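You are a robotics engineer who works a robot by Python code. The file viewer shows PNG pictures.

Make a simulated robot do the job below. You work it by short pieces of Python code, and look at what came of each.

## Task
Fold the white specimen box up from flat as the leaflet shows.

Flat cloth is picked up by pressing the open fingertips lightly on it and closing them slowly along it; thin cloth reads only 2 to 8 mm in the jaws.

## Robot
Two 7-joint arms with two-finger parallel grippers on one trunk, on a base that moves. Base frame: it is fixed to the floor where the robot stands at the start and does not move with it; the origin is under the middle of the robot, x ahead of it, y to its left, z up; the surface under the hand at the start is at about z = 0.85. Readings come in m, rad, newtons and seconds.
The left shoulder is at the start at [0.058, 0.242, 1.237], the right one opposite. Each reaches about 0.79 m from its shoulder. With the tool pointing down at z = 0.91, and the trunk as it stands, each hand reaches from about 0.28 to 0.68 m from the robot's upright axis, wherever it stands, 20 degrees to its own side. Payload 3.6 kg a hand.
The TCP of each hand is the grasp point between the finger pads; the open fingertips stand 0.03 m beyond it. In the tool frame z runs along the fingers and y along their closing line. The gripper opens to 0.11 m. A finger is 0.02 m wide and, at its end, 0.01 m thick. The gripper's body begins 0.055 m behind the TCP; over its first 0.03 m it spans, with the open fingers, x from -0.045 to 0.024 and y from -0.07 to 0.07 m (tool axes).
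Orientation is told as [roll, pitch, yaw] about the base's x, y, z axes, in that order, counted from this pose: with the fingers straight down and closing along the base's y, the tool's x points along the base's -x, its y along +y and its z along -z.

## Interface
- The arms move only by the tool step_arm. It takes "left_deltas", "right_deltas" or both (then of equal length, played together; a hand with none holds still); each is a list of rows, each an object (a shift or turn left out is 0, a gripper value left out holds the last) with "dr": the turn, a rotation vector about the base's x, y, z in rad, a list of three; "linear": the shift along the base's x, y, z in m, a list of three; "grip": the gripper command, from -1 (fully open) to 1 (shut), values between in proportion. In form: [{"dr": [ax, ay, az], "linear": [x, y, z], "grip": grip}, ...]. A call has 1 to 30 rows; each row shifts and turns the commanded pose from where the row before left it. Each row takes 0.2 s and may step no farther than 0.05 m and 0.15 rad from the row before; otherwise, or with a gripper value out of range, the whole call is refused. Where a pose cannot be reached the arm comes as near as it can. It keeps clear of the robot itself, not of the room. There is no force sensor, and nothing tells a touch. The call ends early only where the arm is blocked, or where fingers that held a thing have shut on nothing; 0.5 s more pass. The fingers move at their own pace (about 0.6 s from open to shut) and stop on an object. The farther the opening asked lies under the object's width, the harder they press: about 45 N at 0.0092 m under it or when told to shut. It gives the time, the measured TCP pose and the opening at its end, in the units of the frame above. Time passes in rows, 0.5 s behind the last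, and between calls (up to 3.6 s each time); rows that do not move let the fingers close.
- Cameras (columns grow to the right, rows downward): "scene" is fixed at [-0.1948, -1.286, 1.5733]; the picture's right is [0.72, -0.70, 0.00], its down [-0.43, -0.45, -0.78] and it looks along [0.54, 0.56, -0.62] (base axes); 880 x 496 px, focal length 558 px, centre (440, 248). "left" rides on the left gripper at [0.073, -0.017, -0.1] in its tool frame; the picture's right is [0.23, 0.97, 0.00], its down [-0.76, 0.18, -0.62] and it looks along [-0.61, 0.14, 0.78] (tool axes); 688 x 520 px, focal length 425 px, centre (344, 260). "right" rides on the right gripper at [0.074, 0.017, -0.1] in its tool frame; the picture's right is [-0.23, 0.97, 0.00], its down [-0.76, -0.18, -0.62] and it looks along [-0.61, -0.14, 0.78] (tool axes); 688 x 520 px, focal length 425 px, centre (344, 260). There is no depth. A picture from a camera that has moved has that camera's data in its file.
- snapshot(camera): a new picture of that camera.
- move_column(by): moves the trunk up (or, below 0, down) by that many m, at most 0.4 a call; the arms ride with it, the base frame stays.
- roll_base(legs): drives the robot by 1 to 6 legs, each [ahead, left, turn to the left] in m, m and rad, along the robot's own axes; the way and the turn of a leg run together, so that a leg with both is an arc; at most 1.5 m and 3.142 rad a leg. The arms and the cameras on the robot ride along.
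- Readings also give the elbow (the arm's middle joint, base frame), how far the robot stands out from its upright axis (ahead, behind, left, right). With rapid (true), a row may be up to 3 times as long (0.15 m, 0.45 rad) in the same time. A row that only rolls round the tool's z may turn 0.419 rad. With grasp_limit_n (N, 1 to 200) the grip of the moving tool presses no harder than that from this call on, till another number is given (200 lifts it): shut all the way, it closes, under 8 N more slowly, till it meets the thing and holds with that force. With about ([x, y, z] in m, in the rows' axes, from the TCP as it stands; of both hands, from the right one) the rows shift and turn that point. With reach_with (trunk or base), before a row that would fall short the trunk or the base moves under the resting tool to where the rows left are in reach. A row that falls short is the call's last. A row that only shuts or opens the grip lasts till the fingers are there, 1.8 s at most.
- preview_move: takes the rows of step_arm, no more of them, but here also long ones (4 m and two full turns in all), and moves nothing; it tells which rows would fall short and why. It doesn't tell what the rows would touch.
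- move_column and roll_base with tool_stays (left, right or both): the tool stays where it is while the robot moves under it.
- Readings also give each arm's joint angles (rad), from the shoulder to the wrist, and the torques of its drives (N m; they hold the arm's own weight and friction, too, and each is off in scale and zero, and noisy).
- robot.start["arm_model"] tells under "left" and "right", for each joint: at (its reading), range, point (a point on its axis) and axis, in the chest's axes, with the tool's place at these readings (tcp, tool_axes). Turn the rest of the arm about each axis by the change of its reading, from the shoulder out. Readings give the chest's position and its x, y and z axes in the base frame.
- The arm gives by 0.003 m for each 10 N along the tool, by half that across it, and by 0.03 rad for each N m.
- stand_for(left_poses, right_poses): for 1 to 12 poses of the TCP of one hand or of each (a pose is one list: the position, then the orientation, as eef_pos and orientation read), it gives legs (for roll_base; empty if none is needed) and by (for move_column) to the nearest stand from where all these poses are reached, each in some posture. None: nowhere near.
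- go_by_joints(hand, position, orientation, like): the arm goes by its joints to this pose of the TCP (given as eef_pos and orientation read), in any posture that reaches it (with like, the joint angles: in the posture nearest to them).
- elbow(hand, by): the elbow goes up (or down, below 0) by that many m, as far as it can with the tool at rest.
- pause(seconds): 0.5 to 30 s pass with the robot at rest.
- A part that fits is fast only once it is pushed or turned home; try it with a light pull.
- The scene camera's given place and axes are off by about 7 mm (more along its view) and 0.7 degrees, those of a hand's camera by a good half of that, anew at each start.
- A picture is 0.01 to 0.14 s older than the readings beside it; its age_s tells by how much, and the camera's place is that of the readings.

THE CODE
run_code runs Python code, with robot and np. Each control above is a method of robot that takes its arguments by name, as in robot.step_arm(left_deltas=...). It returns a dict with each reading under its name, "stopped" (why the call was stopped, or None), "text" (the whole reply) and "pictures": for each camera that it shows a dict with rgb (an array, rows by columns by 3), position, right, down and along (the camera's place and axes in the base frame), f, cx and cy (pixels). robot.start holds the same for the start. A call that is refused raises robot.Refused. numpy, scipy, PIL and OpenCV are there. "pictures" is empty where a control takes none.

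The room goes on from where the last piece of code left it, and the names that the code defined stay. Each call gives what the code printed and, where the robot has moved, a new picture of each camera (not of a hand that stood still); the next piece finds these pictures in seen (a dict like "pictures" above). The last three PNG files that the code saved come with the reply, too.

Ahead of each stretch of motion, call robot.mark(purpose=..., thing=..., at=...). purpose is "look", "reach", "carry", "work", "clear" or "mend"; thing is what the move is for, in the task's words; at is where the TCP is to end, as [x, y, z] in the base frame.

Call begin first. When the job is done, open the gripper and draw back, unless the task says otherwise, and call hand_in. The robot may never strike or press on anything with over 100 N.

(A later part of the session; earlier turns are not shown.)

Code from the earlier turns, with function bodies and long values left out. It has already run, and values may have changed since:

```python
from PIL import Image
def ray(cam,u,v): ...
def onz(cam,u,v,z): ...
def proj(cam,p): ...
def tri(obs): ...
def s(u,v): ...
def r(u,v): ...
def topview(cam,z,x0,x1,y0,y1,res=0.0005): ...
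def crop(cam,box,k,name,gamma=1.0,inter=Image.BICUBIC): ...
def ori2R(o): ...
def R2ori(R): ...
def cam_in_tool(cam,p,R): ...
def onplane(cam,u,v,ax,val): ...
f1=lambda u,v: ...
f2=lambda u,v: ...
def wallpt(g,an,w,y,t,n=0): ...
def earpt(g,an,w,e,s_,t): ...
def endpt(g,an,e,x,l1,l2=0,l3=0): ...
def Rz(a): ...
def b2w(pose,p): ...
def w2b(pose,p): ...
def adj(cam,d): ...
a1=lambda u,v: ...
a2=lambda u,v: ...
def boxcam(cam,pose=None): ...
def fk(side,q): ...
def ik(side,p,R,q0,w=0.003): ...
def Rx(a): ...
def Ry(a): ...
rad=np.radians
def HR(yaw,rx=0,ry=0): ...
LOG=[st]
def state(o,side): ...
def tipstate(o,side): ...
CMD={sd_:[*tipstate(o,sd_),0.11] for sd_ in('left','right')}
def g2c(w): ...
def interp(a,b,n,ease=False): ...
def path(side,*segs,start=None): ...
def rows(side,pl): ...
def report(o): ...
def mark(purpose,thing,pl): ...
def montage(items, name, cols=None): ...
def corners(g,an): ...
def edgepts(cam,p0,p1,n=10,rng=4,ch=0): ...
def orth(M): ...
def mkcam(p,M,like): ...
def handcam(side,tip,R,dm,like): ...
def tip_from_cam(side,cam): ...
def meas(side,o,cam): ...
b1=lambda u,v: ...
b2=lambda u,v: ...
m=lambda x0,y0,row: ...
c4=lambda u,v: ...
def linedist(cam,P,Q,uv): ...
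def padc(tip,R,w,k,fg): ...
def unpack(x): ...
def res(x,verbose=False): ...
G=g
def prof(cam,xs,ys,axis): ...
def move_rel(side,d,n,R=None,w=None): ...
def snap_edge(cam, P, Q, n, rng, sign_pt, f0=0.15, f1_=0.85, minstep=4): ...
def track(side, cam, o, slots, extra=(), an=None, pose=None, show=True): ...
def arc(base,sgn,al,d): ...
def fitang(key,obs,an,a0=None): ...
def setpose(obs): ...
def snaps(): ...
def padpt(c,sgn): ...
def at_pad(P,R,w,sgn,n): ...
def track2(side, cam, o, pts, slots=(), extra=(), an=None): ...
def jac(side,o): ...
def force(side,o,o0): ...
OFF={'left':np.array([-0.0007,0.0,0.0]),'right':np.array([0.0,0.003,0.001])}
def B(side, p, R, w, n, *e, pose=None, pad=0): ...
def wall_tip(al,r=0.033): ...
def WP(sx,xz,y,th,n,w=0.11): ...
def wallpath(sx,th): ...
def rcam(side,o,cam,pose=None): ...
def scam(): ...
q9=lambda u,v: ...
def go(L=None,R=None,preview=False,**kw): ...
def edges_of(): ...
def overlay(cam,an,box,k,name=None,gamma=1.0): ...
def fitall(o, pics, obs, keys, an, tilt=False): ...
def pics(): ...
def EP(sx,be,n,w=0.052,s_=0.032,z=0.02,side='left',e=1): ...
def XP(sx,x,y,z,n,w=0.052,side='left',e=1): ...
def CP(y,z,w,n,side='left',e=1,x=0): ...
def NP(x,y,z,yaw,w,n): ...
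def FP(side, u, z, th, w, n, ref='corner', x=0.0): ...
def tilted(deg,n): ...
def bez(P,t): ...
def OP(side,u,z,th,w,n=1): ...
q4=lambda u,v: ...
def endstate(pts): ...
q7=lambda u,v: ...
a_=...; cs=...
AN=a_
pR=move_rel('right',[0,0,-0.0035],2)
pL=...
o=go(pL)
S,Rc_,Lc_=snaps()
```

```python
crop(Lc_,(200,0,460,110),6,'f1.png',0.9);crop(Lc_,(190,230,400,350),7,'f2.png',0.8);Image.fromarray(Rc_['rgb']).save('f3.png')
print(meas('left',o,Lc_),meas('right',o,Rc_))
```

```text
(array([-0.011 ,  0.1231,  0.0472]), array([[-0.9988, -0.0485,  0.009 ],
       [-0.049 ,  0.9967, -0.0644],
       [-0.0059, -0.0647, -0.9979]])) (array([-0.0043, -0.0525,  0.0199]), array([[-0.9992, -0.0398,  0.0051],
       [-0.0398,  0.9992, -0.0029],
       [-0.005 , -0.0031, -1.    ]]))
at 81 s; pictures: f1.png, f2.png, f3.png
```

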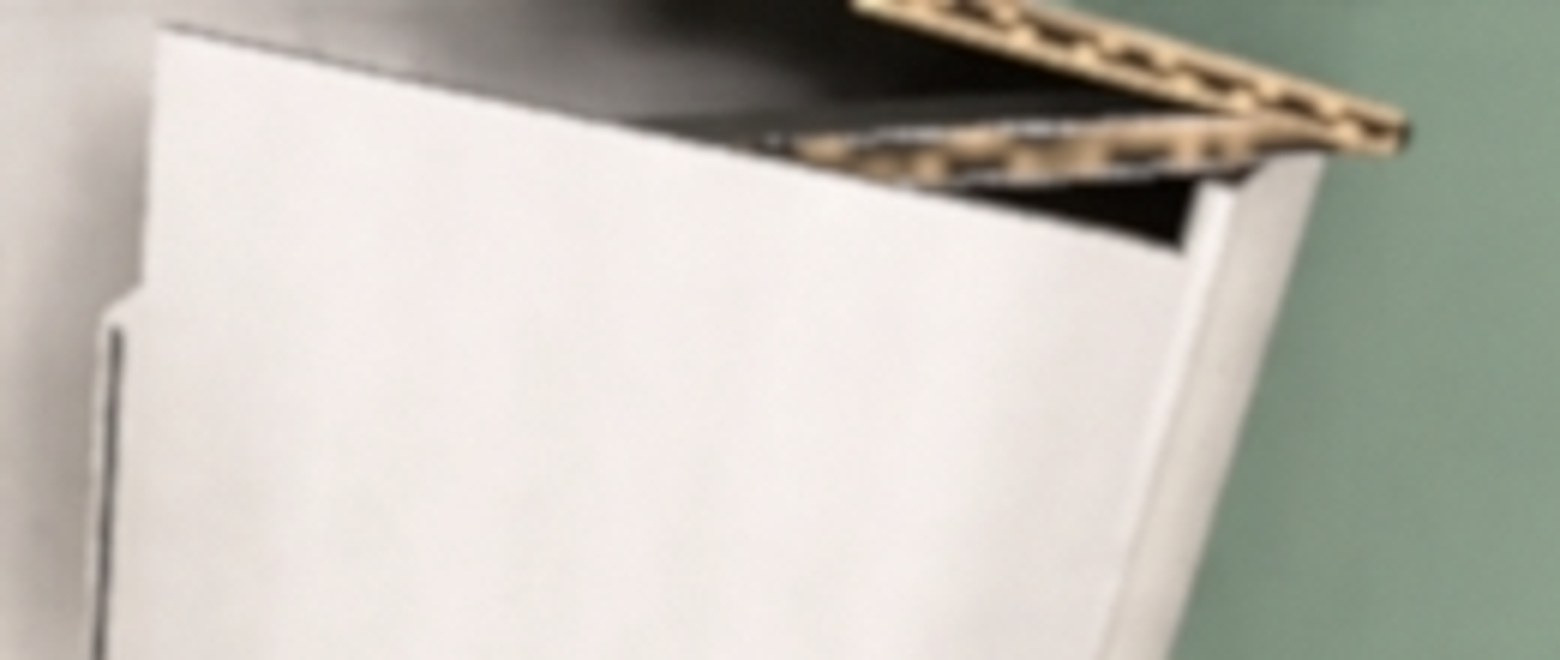

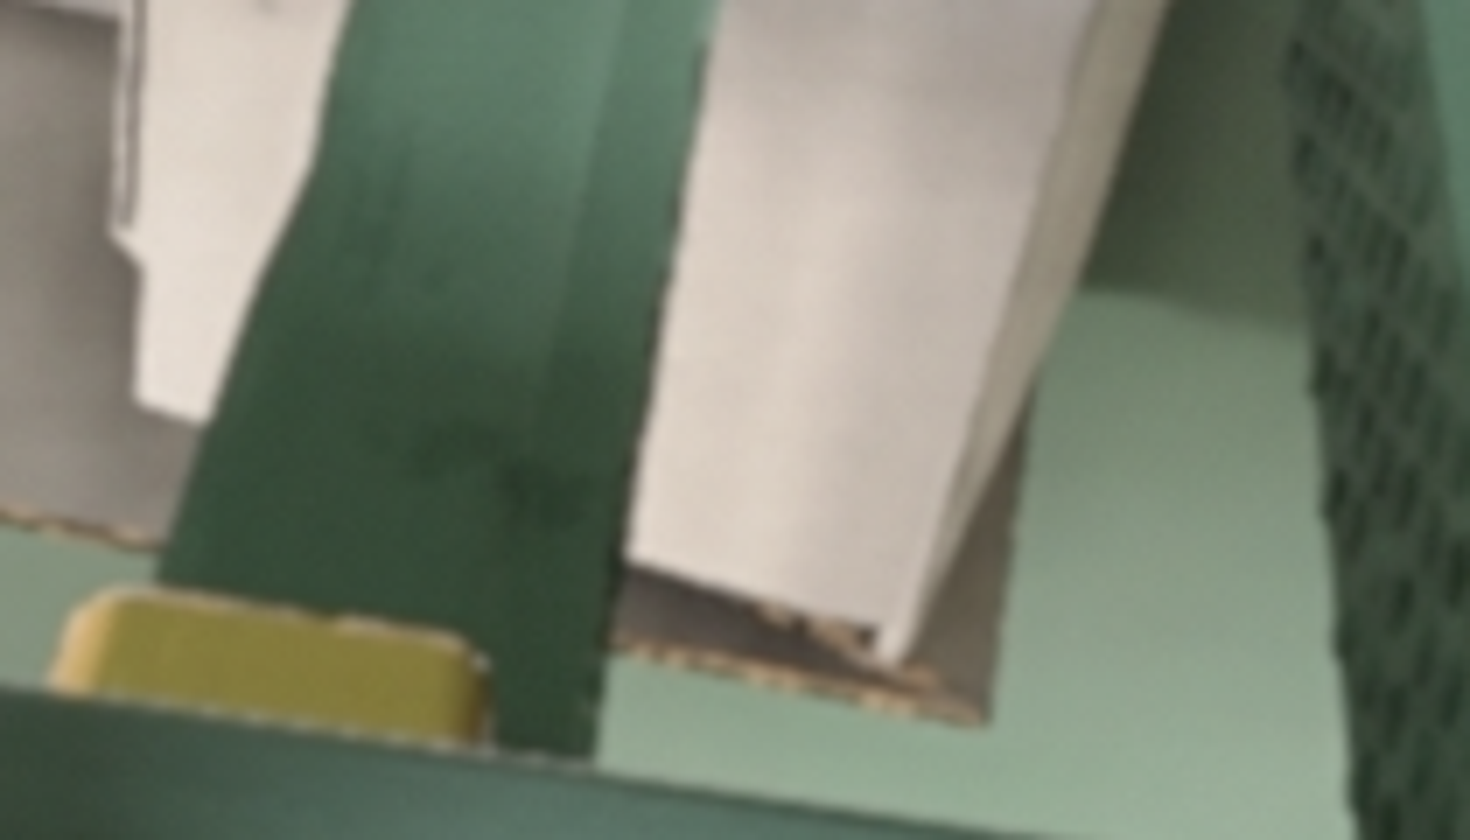

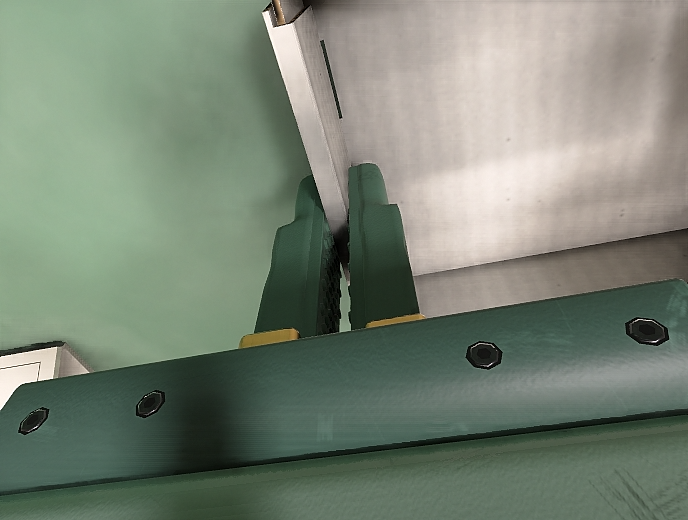

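```python
g1=lambda u,v:(200+u/6,v/6);g2=lambda u,v:(190+u/7,230+v/7)
a_=dict(AN,oB=rad(102),bB=rad(45),iB=rad(40),eNB=rad(150),eFB=rad(140))
a_,P_,cs=fitall(o,pics(),{'left':[('tipNB',g1(158,27)),('tipFB',g2(135,402)),('ocNB',g1(1205,183)),('ocFB',g2(885,662)),('b0NB',g1(1183,255)),('wcNB',g1(1405,132)),('wcFB',g2(988,722)),(('wcNA','wcNB'),[g1(920,0)]),(('wcFA','wcFB'),[(3,264),g2(5,515)]),(('e0NB','e1NB'),[g1(860,165)]),(('e0FB','e1FB'),[g2(770,610)]),(('rootFA','rootFB'),[(3,186),(200,230)])],
 'right':[('s10NA',q4(411,160)),('s00NA',q4(487,473)),(('rootFA','rootFB'),[(417,276),(685,225)])]},['wN','wF','eNB','eFB','oB','bB'],a_)
C=corners(G,a_);print({k:((np.array([0,G['b'],0])-C[k]*[-1,1,-1])*1000).round(1) for k in('ocNB','b1NB','tipNB','e1NB','e1FB','wcNB','wcFB')})
overlay(cs['left'],a_,(150,0,480,350),3,'f1.png')
pm,Rm=meas('left',o,Lc_)
for k in(-1,1): print(k,(np.array([0,G['b'],0])-w2b(P_,pm+Rm@[0,k*0.0152,0])*[-1,1,-1])*1000)
```

```text
fit {'wN': 83.7, 'wF': 84.0, 'eNB': 162.9, 'eFB': 166.0, 'oB': 102.3, 'bB': 43.5} pose [-8.5 41.   1. ] [ 2.37 -0.01  0.02] res [ 0.6 -0.3  1.3  1.2 -0.7  0.4 -0.8 -0.6 -0.1 -1.1 -0.4  0.5  0.1  0.2  0.5  0.1 -0.   0.  -0.   0.1 -0.6 -0.   0.1  0.  -0.6  0.6 -2. ]
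tips in box {'left': array([ 0.4, 82.1, 45.9]), 'right': array([  0.9, -93.4,  19.6])}
{'ocNB': array([-62. ,  10.2,  46.9]), 'b1NB': array([-59.3,  13.9,  49.4]), 'tipNB': array([-56.3,  59.2,  44.8]), 'e1NB': array([-56.5,  32.7,  44.5]), 'e1FB': array([57.9, 33.2, 44.3]), 'wcNB': array([-66.2,   1.9,  46.9]), 'wcFB': array([66. ,  1.9, 46.9])}
-1 [ 1.0099 28.7453 47.1558]
1 [ 0.7887 -1.5901 45.1885]
at 81 s; pictures: f1.png
```

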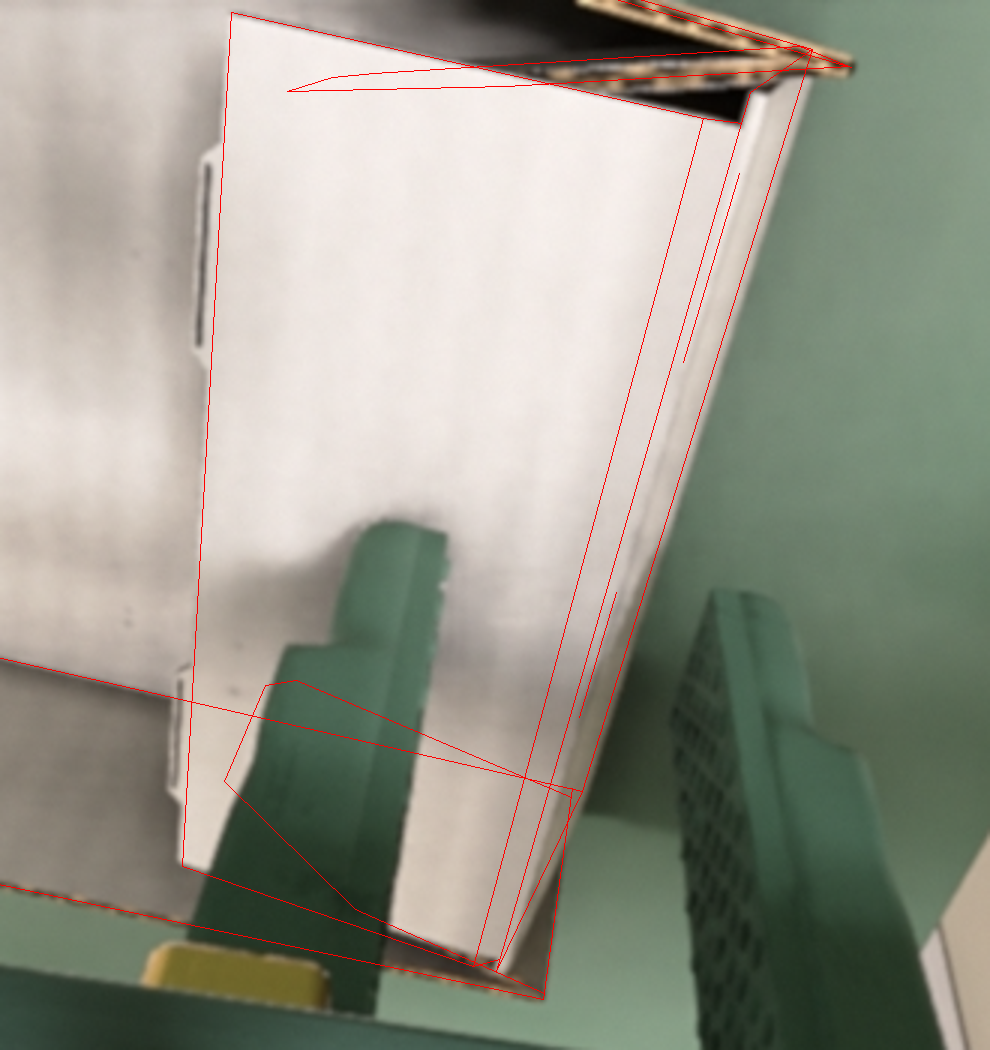

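```python
POSE=np.array([-0.0085,0.041,0.0011,rad(2.37)]);AN=a_
CMD['left']=[pm,Rm,0.031];OFF['left']=np.zeros(3)
pmR,RmR=meas('right',o,Rc_);CMD['right']=[pmR,RmR,0.0];OFF['right']=np.zeros(3)
pL=path('left',OP('left',-2.5,45,11,30),OP('left',-3,44.5,19,26),OP('left',-3.5,44,26,22))
pR=move_rel('right',[0,0,-0.002],2)
mark('mend','white specimen box: left end wall',pL)
o=go(pL,pR);S,Rc_,Lc_=snaps();print(force('left',o,LOG[-3]),force('right',o,LOG[-4]))
```

```text
t 82.3 stopped None
left tip [-14.6 129.6  47.8] err [-2.4 -0.8 -2.1] roterr deg [ 0.04  0.17 -0.16] open 0.0223 q [ 1.38  0.7  -1.59  1.56  1.99 -1.2   1.13] tq [13.65, 2.19, 6.43, 0.92, 0.05, 0.36, 0.1]
right tip [ -4.1 -52.4  20.7] err [0.2 0.2 2.7] roterr deg [ 0.01 -0.   -0.02] open 0.0059 q [ 0.99  0.13 -0.94  1.29  1.54 -2.22  1.6 ] tq [13.65, -3.01, 2.41, 1.92, 0.45, 0.07, 0.01]
[-2.9  0.2  2.7] [ 2.9 -0.   5.4]
at 82 s; pictures: scene, left
```

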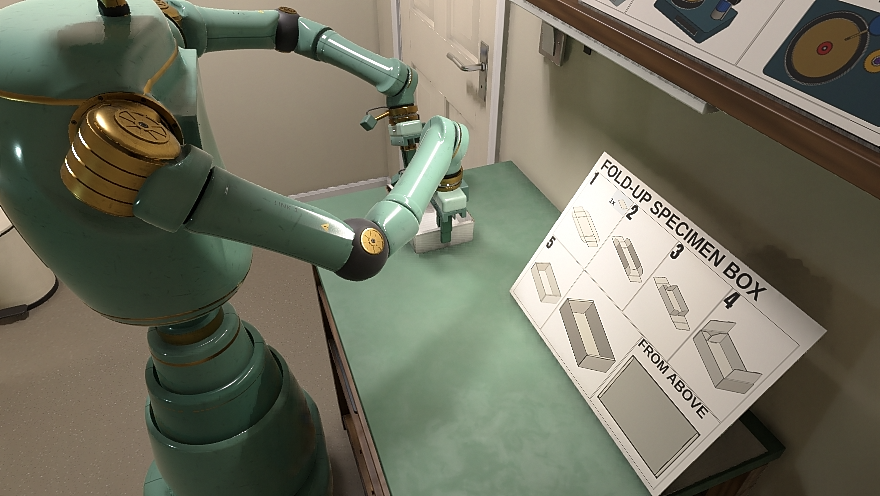

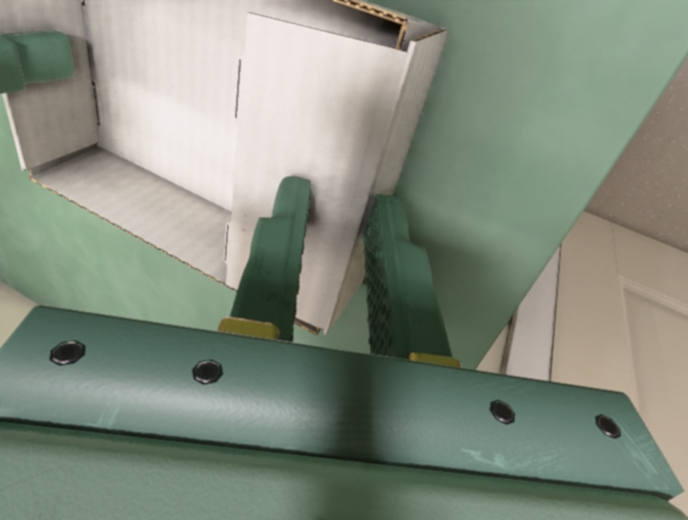

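```python
crop(Lc_,(320,0,460,80),11,'f1.png',0.8);crop(Lc_,(270,280,370,350),12,'f2.png',0.8);crop(Lc_,(0,0,130,200),6,'f3.png',0.9)
```

```text
at 82 s; pictures: f1.png, f2.png, f3.png
```

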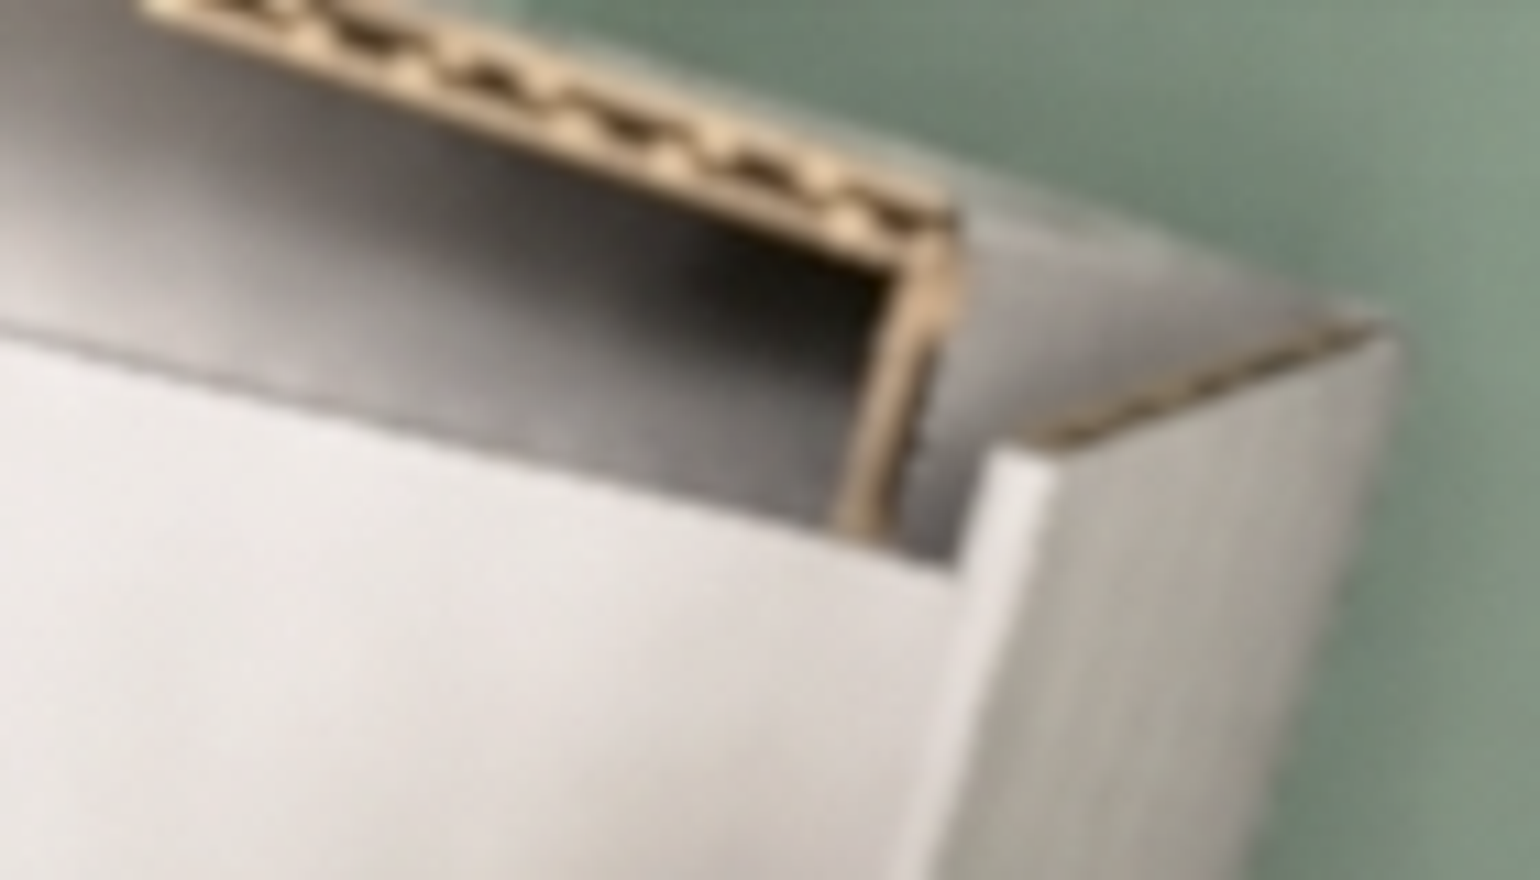

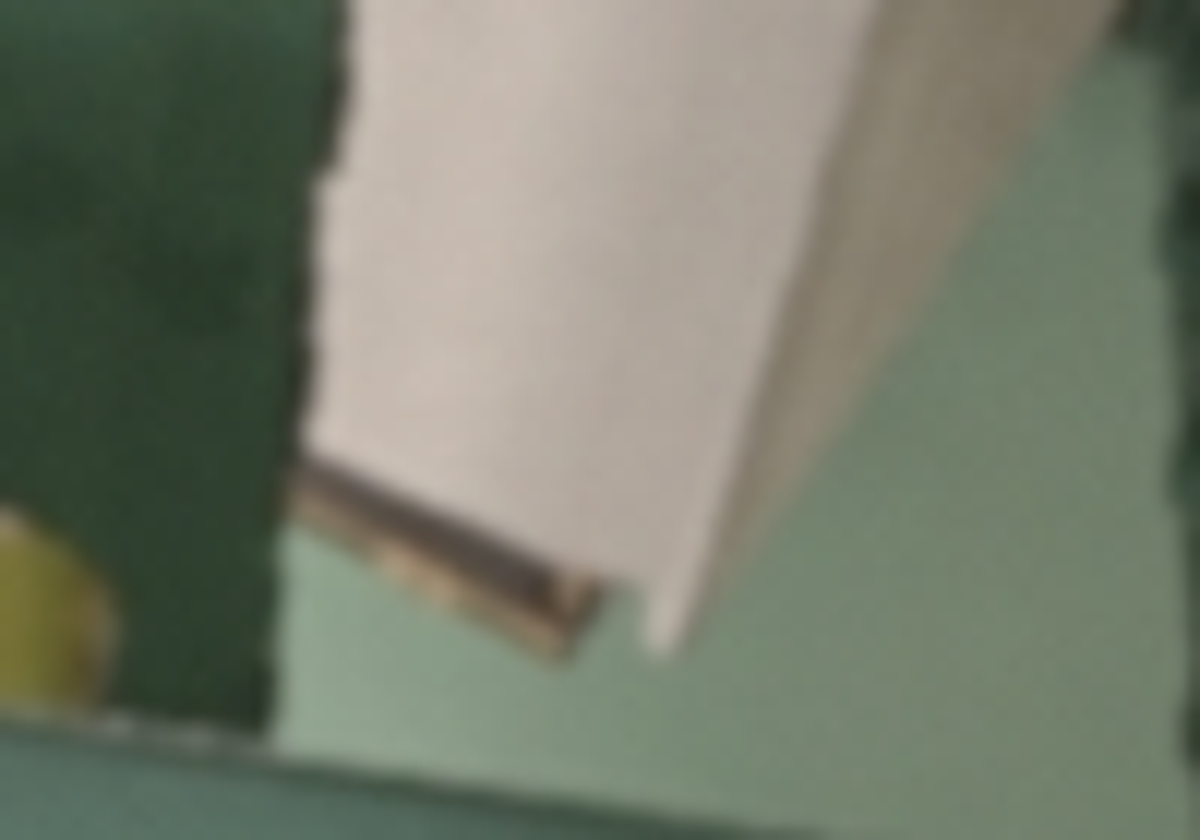

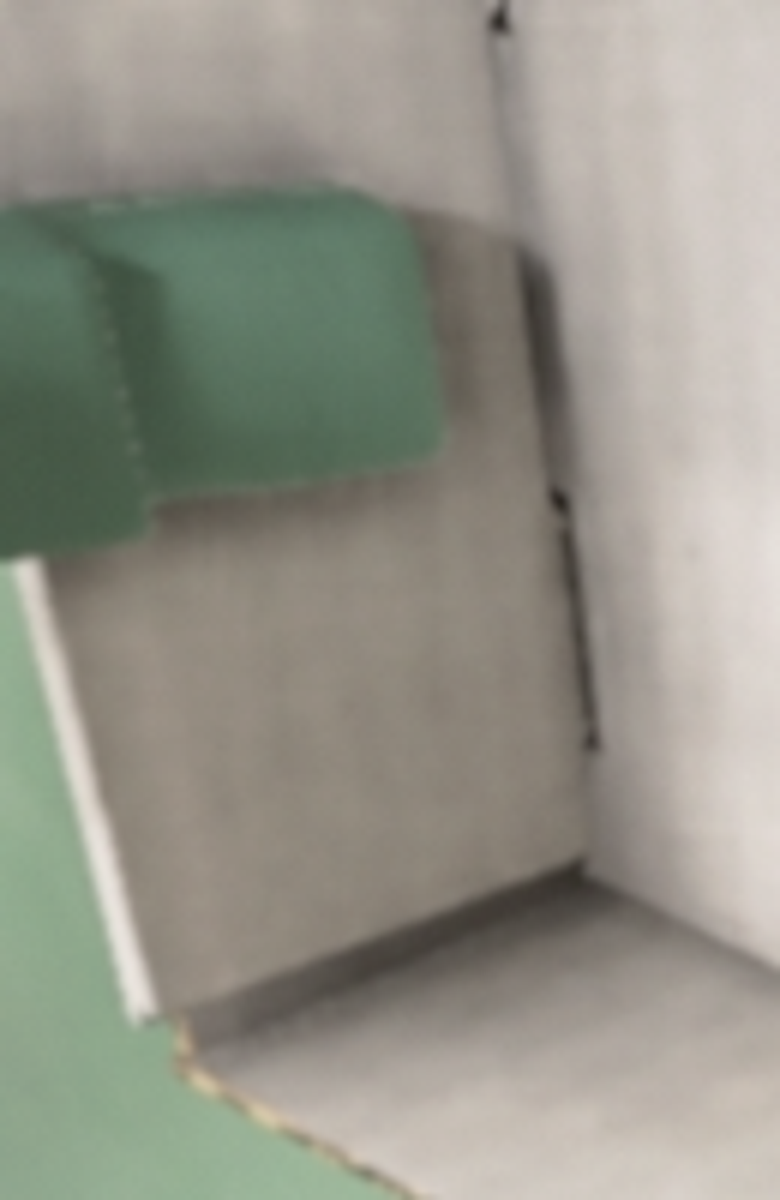

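```python
g1=lambda u,v:(320+u/11,v/11);g2=lambda u,v:(270+u/12,280+v/12)
def Bstate(obsL,keys,a0):
    global a_,P_,cs
    a_,P_,cs=fitall(o,pics(),{'left':obsL,'right':[('s10NA',q4(411,160)),('s00NA',q4(487,473)),(('rootFA','rootFB'),[(417,276),(685,225)])]},keys,a0)
    C=corners(G,a_);print({k:((np.array([0,G['b'],0])-C[k]*[-1,1,-1])*1000).round(1) for k in('ocNB','b1NB','tipNB','e1NB','e1FB')})
    pm,Rm=meas('left',o,Lc_)
    for k in(-1,1): print(k,((np.array([0,G['b'],0])-w2b(P_,pm+Rm@[0,k*o['left_opening']/2,0])*[-1,1,-1])*1000).round(1))
    print('meas-cmd',(pm-CMD['left'][0])*1000)
Bstate([('tipNB',(247.5,13)),('tipFB',(226,286)),('ocNB',g1(1020,448)),('ocFB',g2(662,655)),('b0NB',g1(958,578)),('wcNB',g1(930,228)),('wcFB',g2(565,645)),('rootNB',g1(1380,320)),(('wcNA','wcNB'),[g1(250,0)]),('wcFA',(30,178)),(('e0NB','e1NB'),[g1(862,520)]),(('rootFA','rootFB'),[(100,147),(228,208)]),('sm0FA',(560/6,490/6)),('sm1FA',(592/6,750/6))],
 ['wN','wF','eNB','oB','bB'],dict(AN,oB=rad(88),eNB=rad(90),eFB=rad(90)))
```

```text
fit {'wN': 84.1, 'wF': 84.1, 'eNB': 89.0, 'oB': 87.7, 'bB': 45.8} pose [-9.1 40.6  0.9] [ 2.48 -0.01  0.03] res [ 0.4 -0.3  0.9  1.3 -1.2 -0.  -0.3 -0.7  0.9 -1.3 -0.2 -0.  -0.   0.4  0.2  0.9  0.  -1.3  0.2 -0.   0.1 -1.5  0.5  0.1  0.7 -0.3 -0.2  0.1 -0.1
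 -0.6  0.7 -1.9]
tips in box {'left': array([-0.9, 89. , 47.1]), 'right': array([  0.9, -93.4,  19.5])}
{'ocNB': array([-62. ,  -1.9,  48. ]), 'b1NB': array([-59.3,   1.2,  51.2]), 'tipNB': array([-56.3,  46.4,  56.4]), 'e1NB': array([-33.5,   1.3,  46.8]), 'e1FB': array([33.5,  1.9, 46.8])}
-1 [-0.7 17.1 51.5]
1 [-0.7 -3.  41.7]
meas-cmd [-1.4633 -1.1136 -2.4248]
at 82 s; pictures: none, as the robot has not moved
```

```python
POSE=np.array([-0.009,0.0407,0.0011,rad(2.45)]);AN=a_;OFF['left']=np.array([-0.0015,-0.001,-0.0026])
def IP(u,z,th,w,n=1): return FP('left',u,z,th,w/1000,n,'inner')
pL=path('left',IP(17.2,46.3,18.5,22),IP(15.8,40.2,11,19),IP(15.6,33.5,4,19))
mark('work','white specimen box: left inner wall',pL)
o=go(pL);S,Rc_,Lc_=snaps();print(force('left',o,LOG[-2]));crop(Lc_,(270,0,460,110),8,'f1.png',0.9)
```

```text
t 83.6 stopped None
left tip [-11.1 130.8  33.4] err [ 0.2 -0.5 -3.1] roterr deg [ 0.22  0.01 -0.13] open 0.0198 q [ 1.52  0.49 -1.77  1.49  1.91 -1.46  1.48] tq [15.37, 1.92, 5.06, 0.06, -0.49, -0.45, 0.13]
right tip [ -4.1 -52.4  20.7] err [0.2 0.2 2.7] roterr deg [ 0.01 -0.12  0.04] open 0.0059 q [ 0.99  0.13 -0.94  1.3   1.54 -2.22  1.6 ] tq [13.6, -2.75, 2.6, 2.0, 0.37, 0.09, -0.04]
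[-0.4 -3.6 -0.4]
at 84 s; pictures: scene, left, f1.png
```

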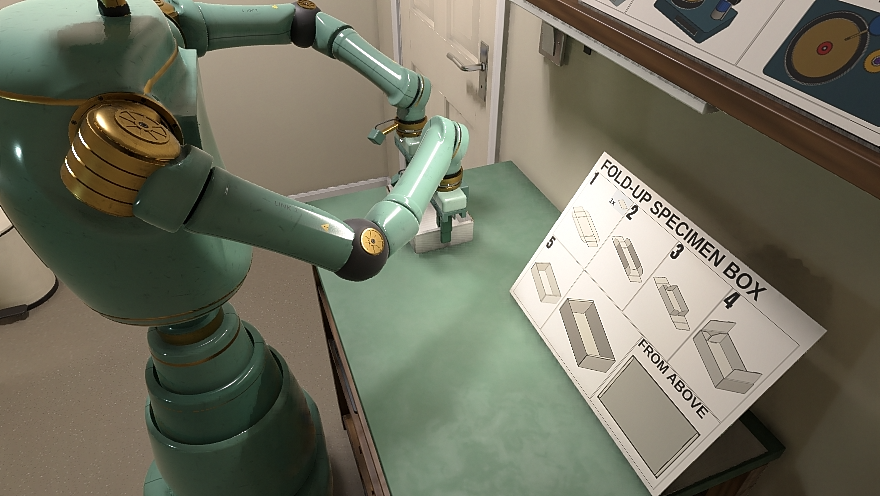

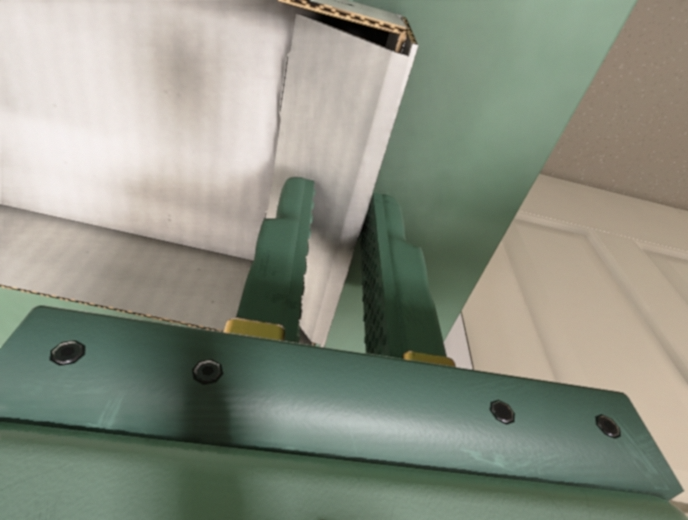

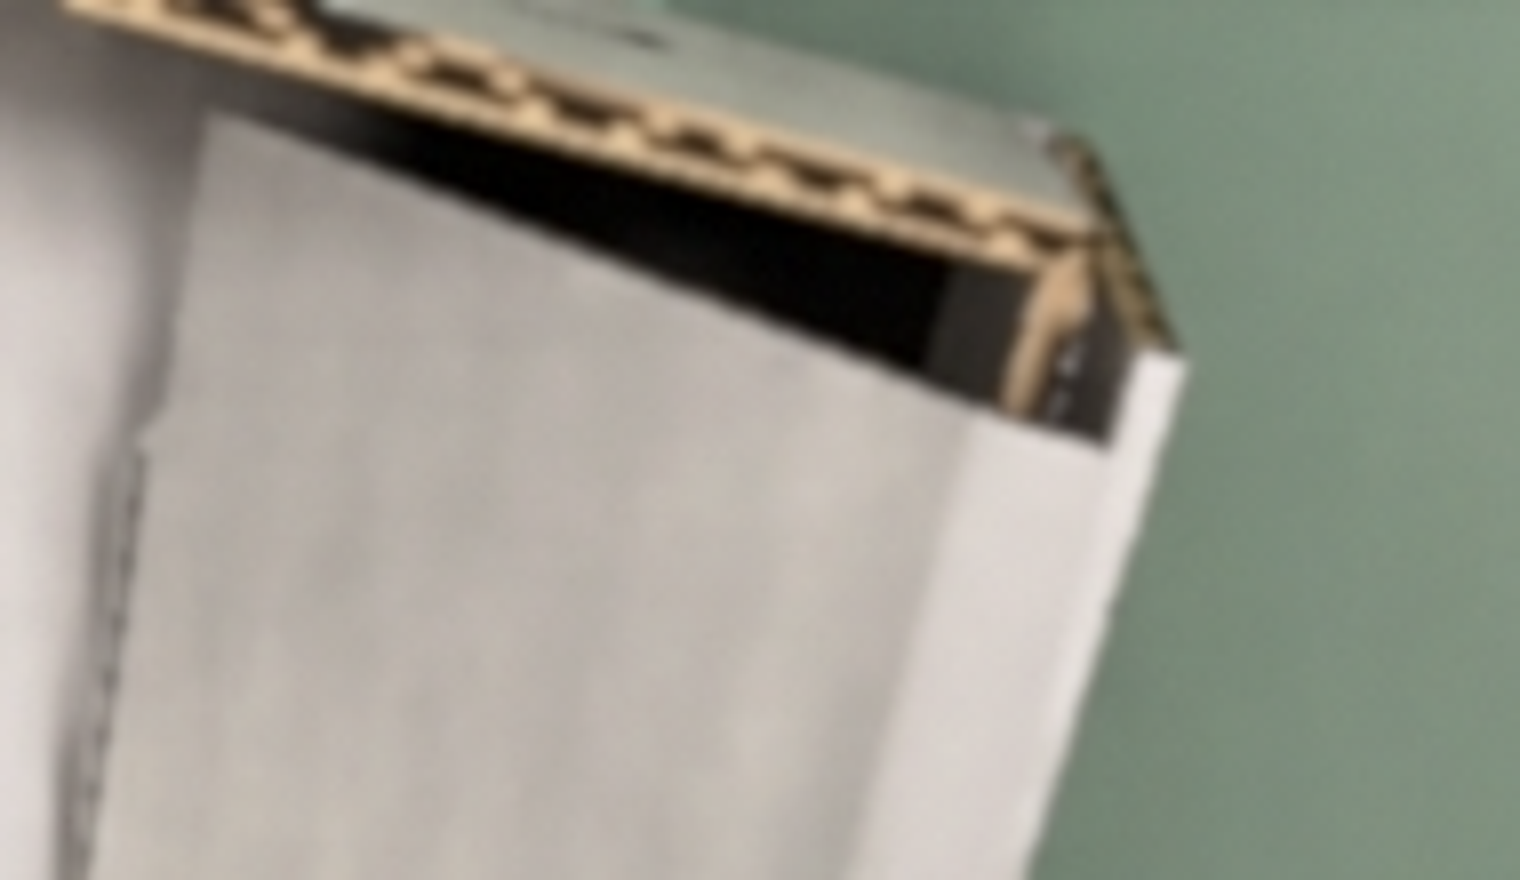

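```python
OFF['left']=np.array([-0.0005,-0.0008,-0.003])
pL=path('left',IP(19,26,2,22),IP(22,19.5,0,25),IP(17,17,2,19),IP(11.5,16.5,5,13))
o=go(pL);S,Rc_,Lc_=snaps();print(force('left',o,LOG[-2]));crop(Lc_,(270,0,460,180),7,'f1.png',1.2)
```

```text
t 84.6 stopped None
left tip [-12.7 130.7  20.4] err [-0.3 -1.5  0.3] roterr deg [ 0.01  0.06 -0.19] open 0.0147 q [ 1.49  0.49 -1.77  1.48  1.88 -1.42  1.46] tq [11.45, 2.28, 3.24, 0.01, -0.47, -0.44, 0.08]
right tip [ -4.1 -52.4  20.7] err [0.2 0.1 2.7] roterr deg [ 0.12 -0.11  0.04] open 0.0059 q [ 0.99  0.13 -0.94  1.29  1.54 -2.22  1.6 ] tq [13.22, -2.82, 2.71, 2.36, 0.29, 0.04, -0.05]
[0.1 0.6 7.3]
at 85 s; pictures: scene, left, f1.png
```

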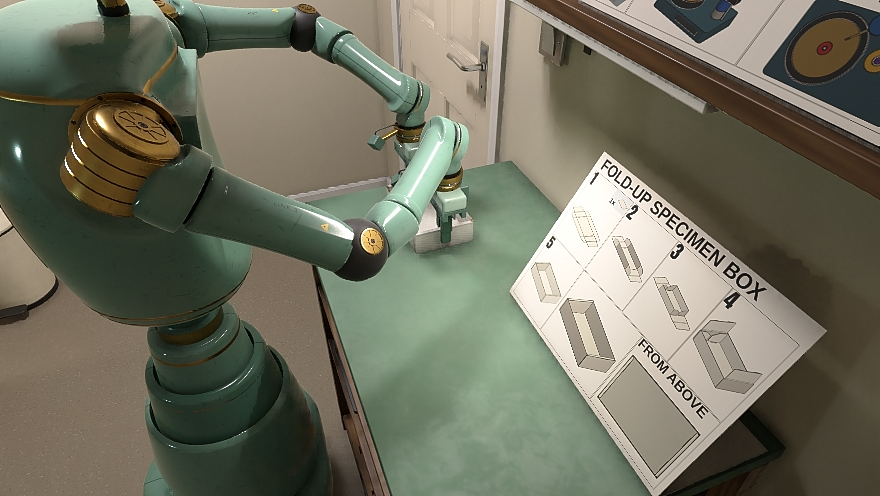

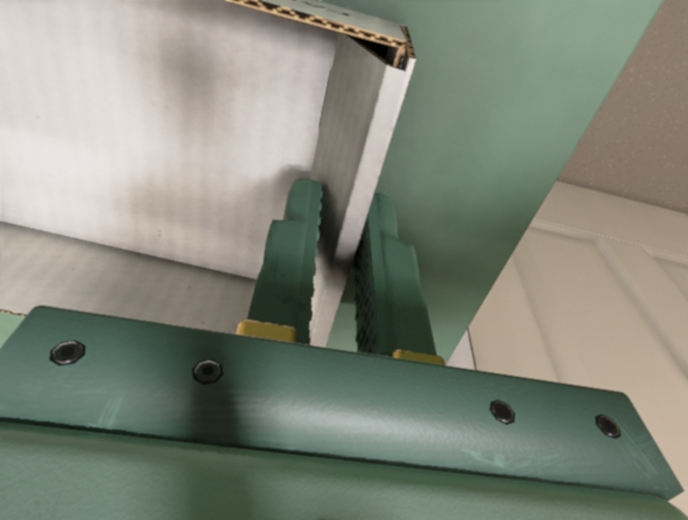

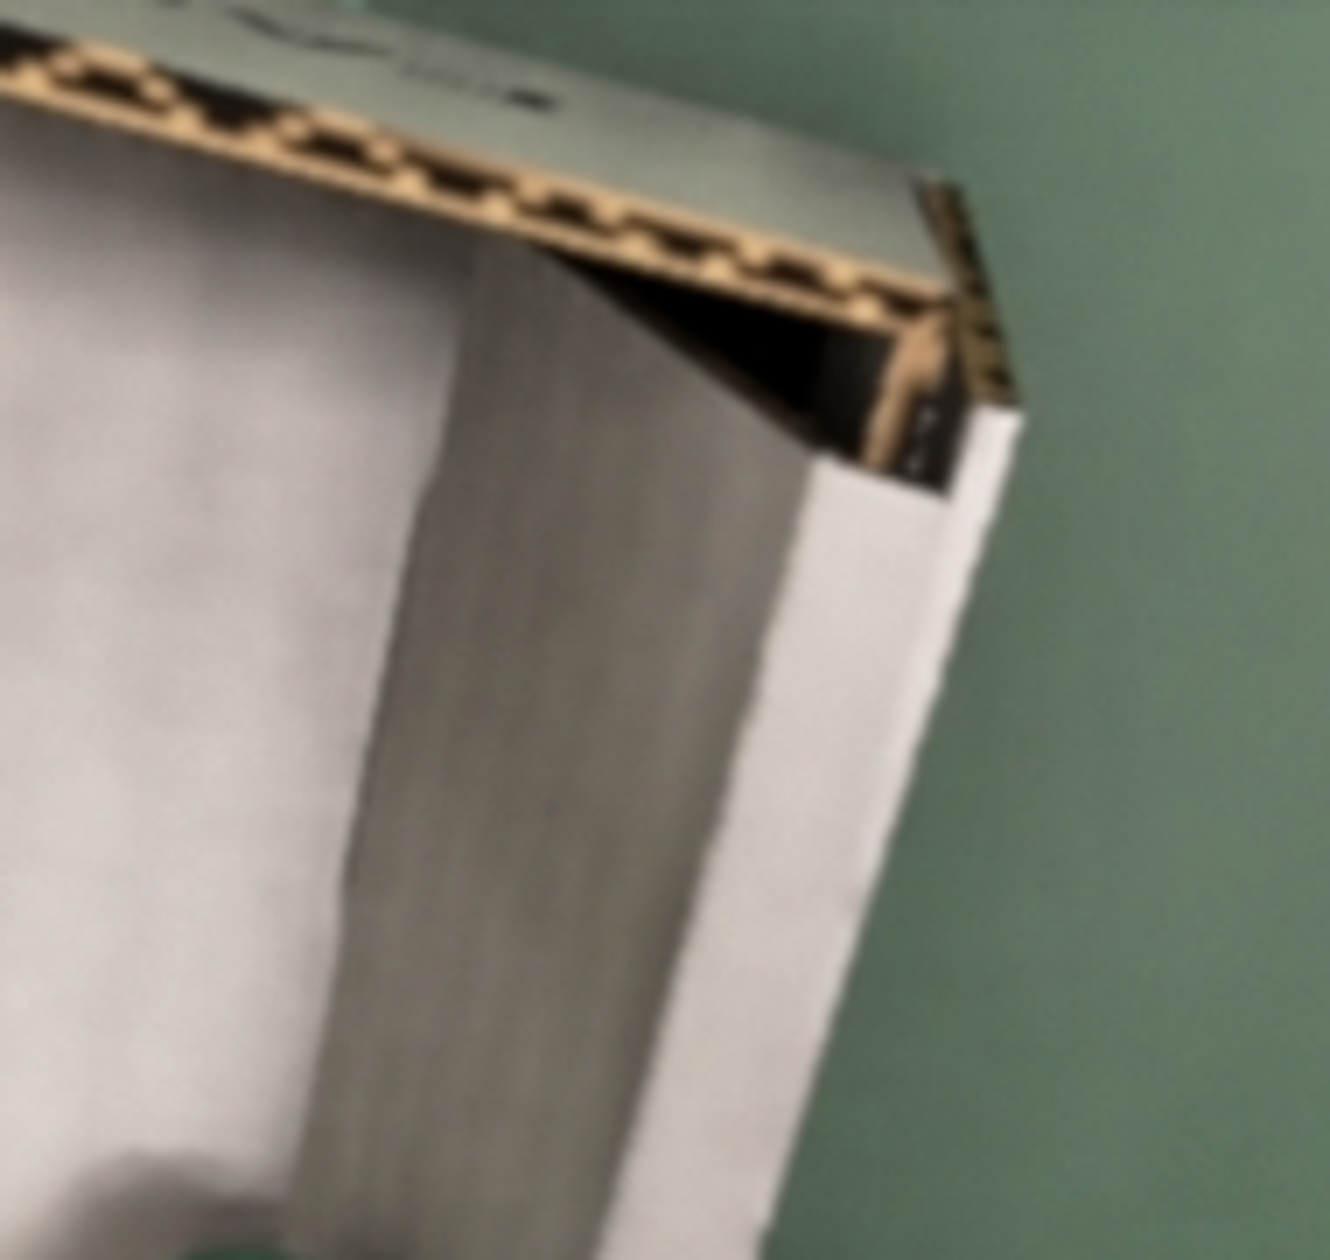

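```python
pL=path('left',FP('left',4.0,19,7,0.010,1,'mid'),FP('left',2.5,19.5,9.5,0.0,1,'mid'),FP('left',2.2,19.5,10,0.0,2,'mid'))
o=go(pL,grasp_limit_n=25);print(force('left',o,LOG[-3]));crop(robot.snapshot(camera='left')['pictures']['left'],(270,0,460,180),5,'f2.png',1.2)
if o['left_opening']<0.0105:
    pL=path('left',FP('left',1.8,19,0,0.0,3,'mid'),(None,None,None,1));CMD['left'][2]=0.001
    o=go(pL)
S,Rc_,Lc_=snaps();print(force('left',o,LOG[-4]));crop(Lc_,(270,0,460,180),7,'f1.png',1.2)
```

```text
t 85.6 stopped None
left tip [-13.7 134.   20.6] err [-1.2 -1.1 -3. ] roterr deg [ 0.43  0.13 -0.24] open 0.0098 q [ 1.46  0.55 -1.73  1.5   1.88 -1.36  1.38] tq [14.67, 3.21, 4.99, 0.94, 0.04, -0.4, 0.07]
right tip [ -4.7 -50.3  21.6] err [-0.4  2.2  3.6] roterr deg [ 0.3  -0.16 -0.13] open 0.0059 q [ 0.99  0.13 -0.94  1.3   1.54 -2.22  1.6 ] tq [13.65, -0.25, 2.78, 1.9, -0.11, -0.54, -0.1]
[ 2.9 -0.3 -1.6]
t 86.8 stopped None
left tip [-14.4 135.6  22.5] err [-1.9  0.2 -0.6] roterr deg [ 0.33  0.36 -0.19] open 0.0057 q [ 1.52  0.45 -1.81  1.46  1.9  -1.5   1.52] tq [14.27, 0.73, 4.86, 0.69, -0.16, 0.04, 0.21]
right tip [ -4.9 -50.1  21.6] err [-0.6  2.5  3.6] roterr deg [ 0.24 -0.05 -0.07] open 0.0059 q [ 0.99  0.13 -0.94  1.3   1.54 -2.22  1.6 ] tq [13.3, -0.64, 2.92, 1.95, -0.22, -0.33, -0.1]
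[0.3 2.5 2.5]
at 87 s; pictures: scene, left, f2.png, f1.png
```

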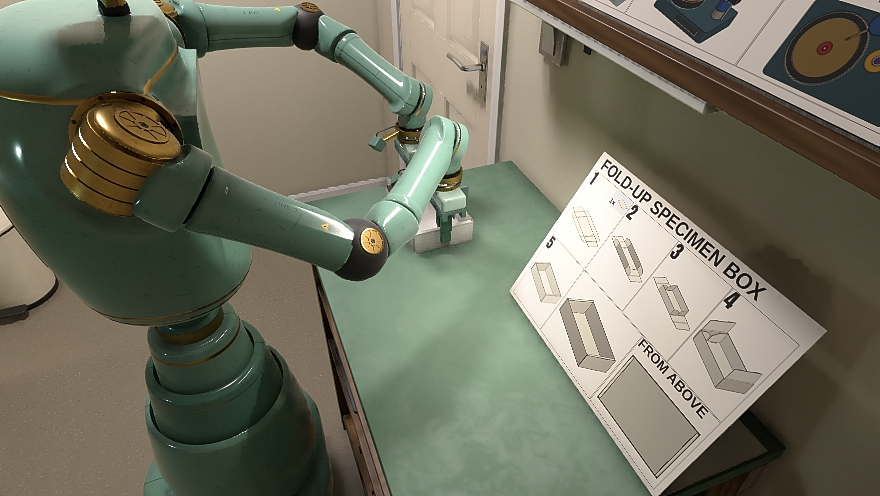

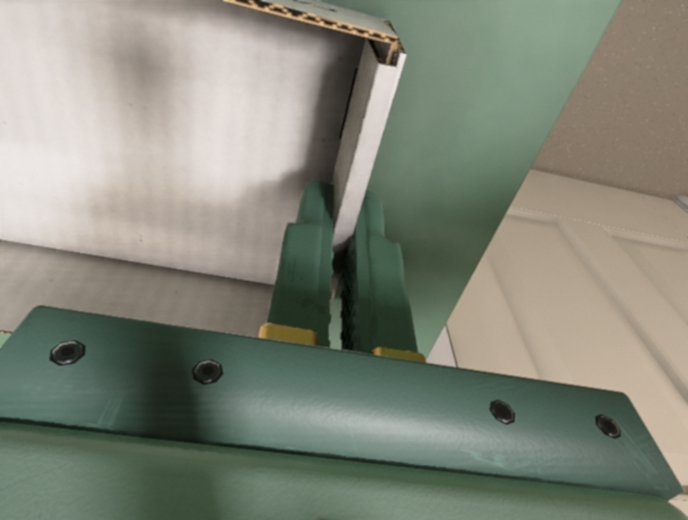

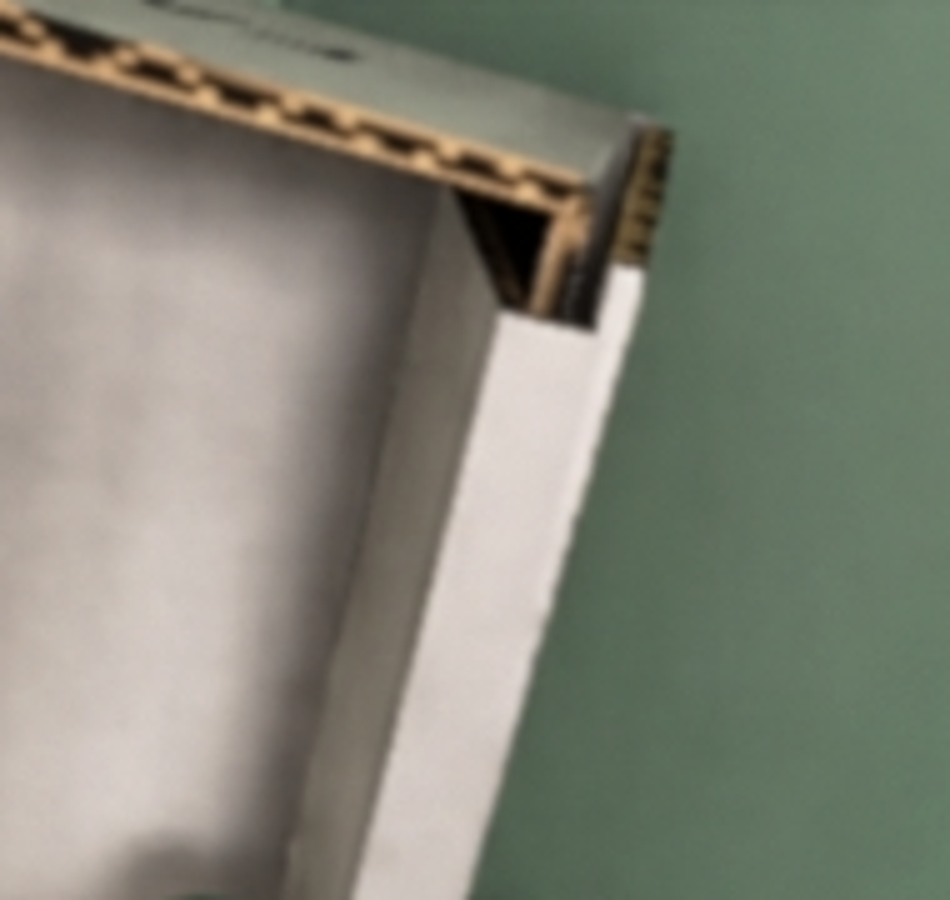

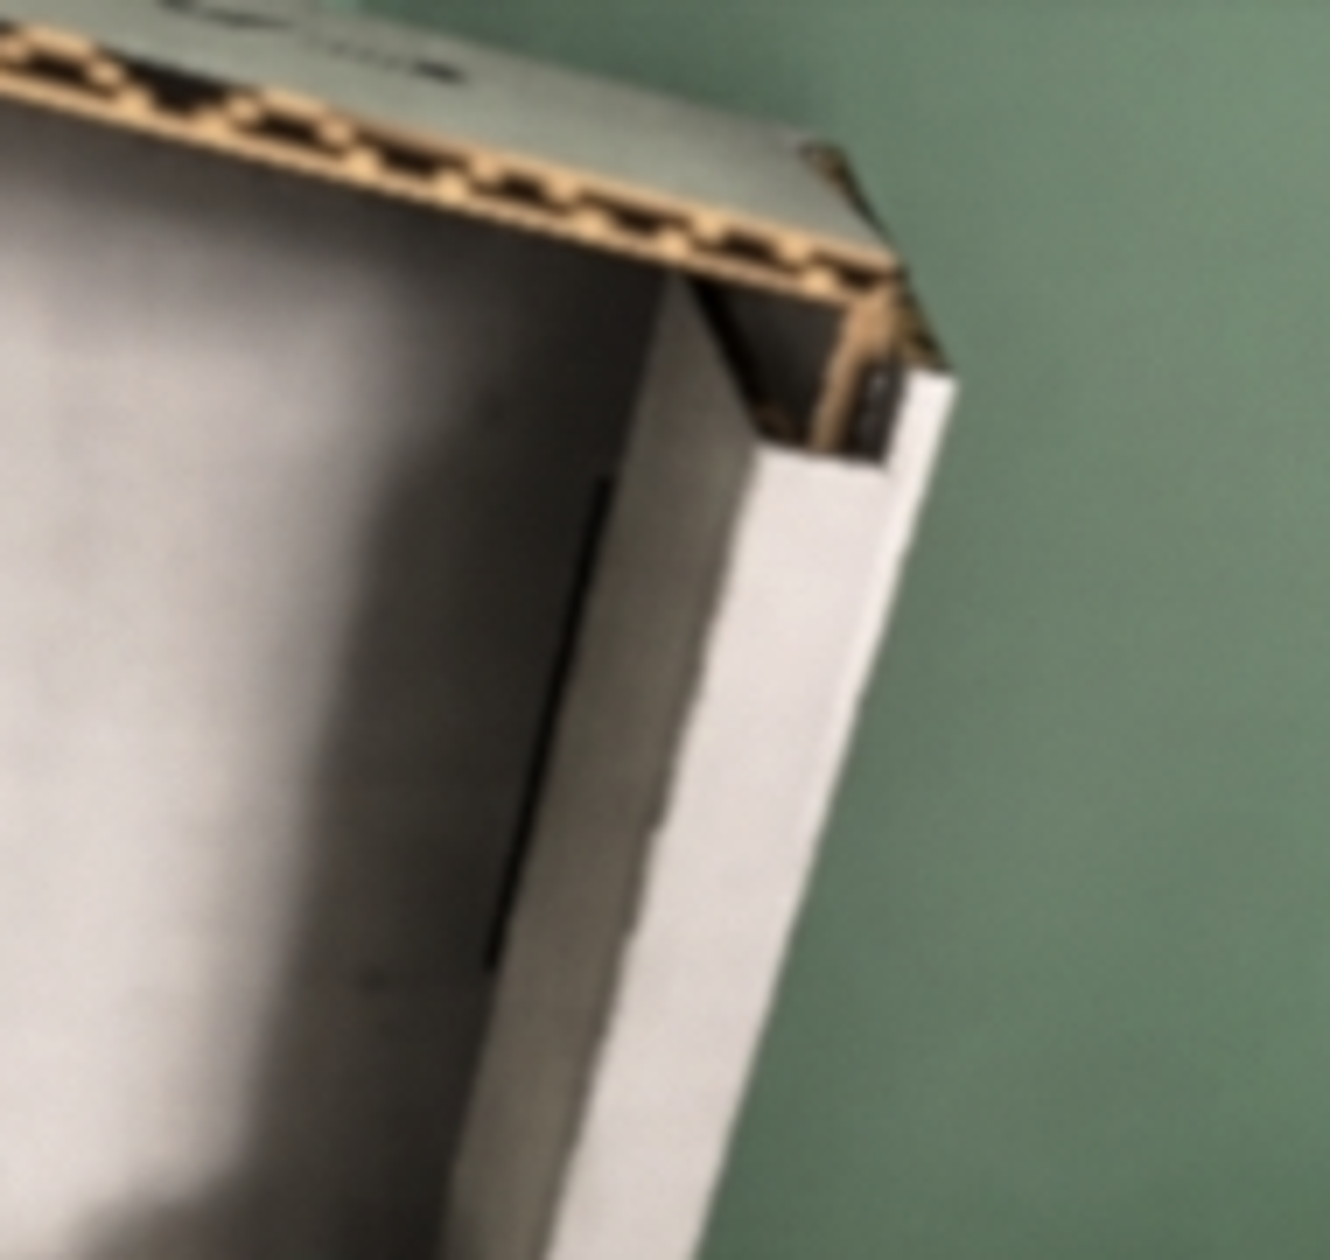

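```python
r0=CMD['right'][0].copy()
pR=path('right',(r0+[0,0.0015,0.003],None,None,1),(None,None,0.022,1),(r0+[0,0.002,0.040],None,None,3))
mark('clear','white specimen box: right end wall',pR)
o=go(None,pR);S,Rc_,Lc_=snaps();crop(Rc_,(240,0,440,340),4,'f1.png',1.2)
```

```text
t 89.0 stopped None
left tip [-14.5 135.6  22.5] err [-1.9  0.2 -0.6] roterr deg [ 0.33  0.3  -0.19] open 0.0058 q [ 1.52  0.45 -1.81  1.46  1.9  -1.5   1.52] tq [13.91, 0.6, 5.17, 0.62, -0.12, 0.11, 0.1]
right tip [ -6.3 -49.   56.6] err [-2.   1.5 -1.4] roterr deg [-0.17  0.05 -0.19] open 0.0217 q [ 1.06  0.14 -0.96  1.35  1.69 -2.34  1.74] tq [17.85, -2.92, 4.54, 2.74, -0.03, 0.08, -0.05]
at 89 s; pictures: scene, right, f1.png
```

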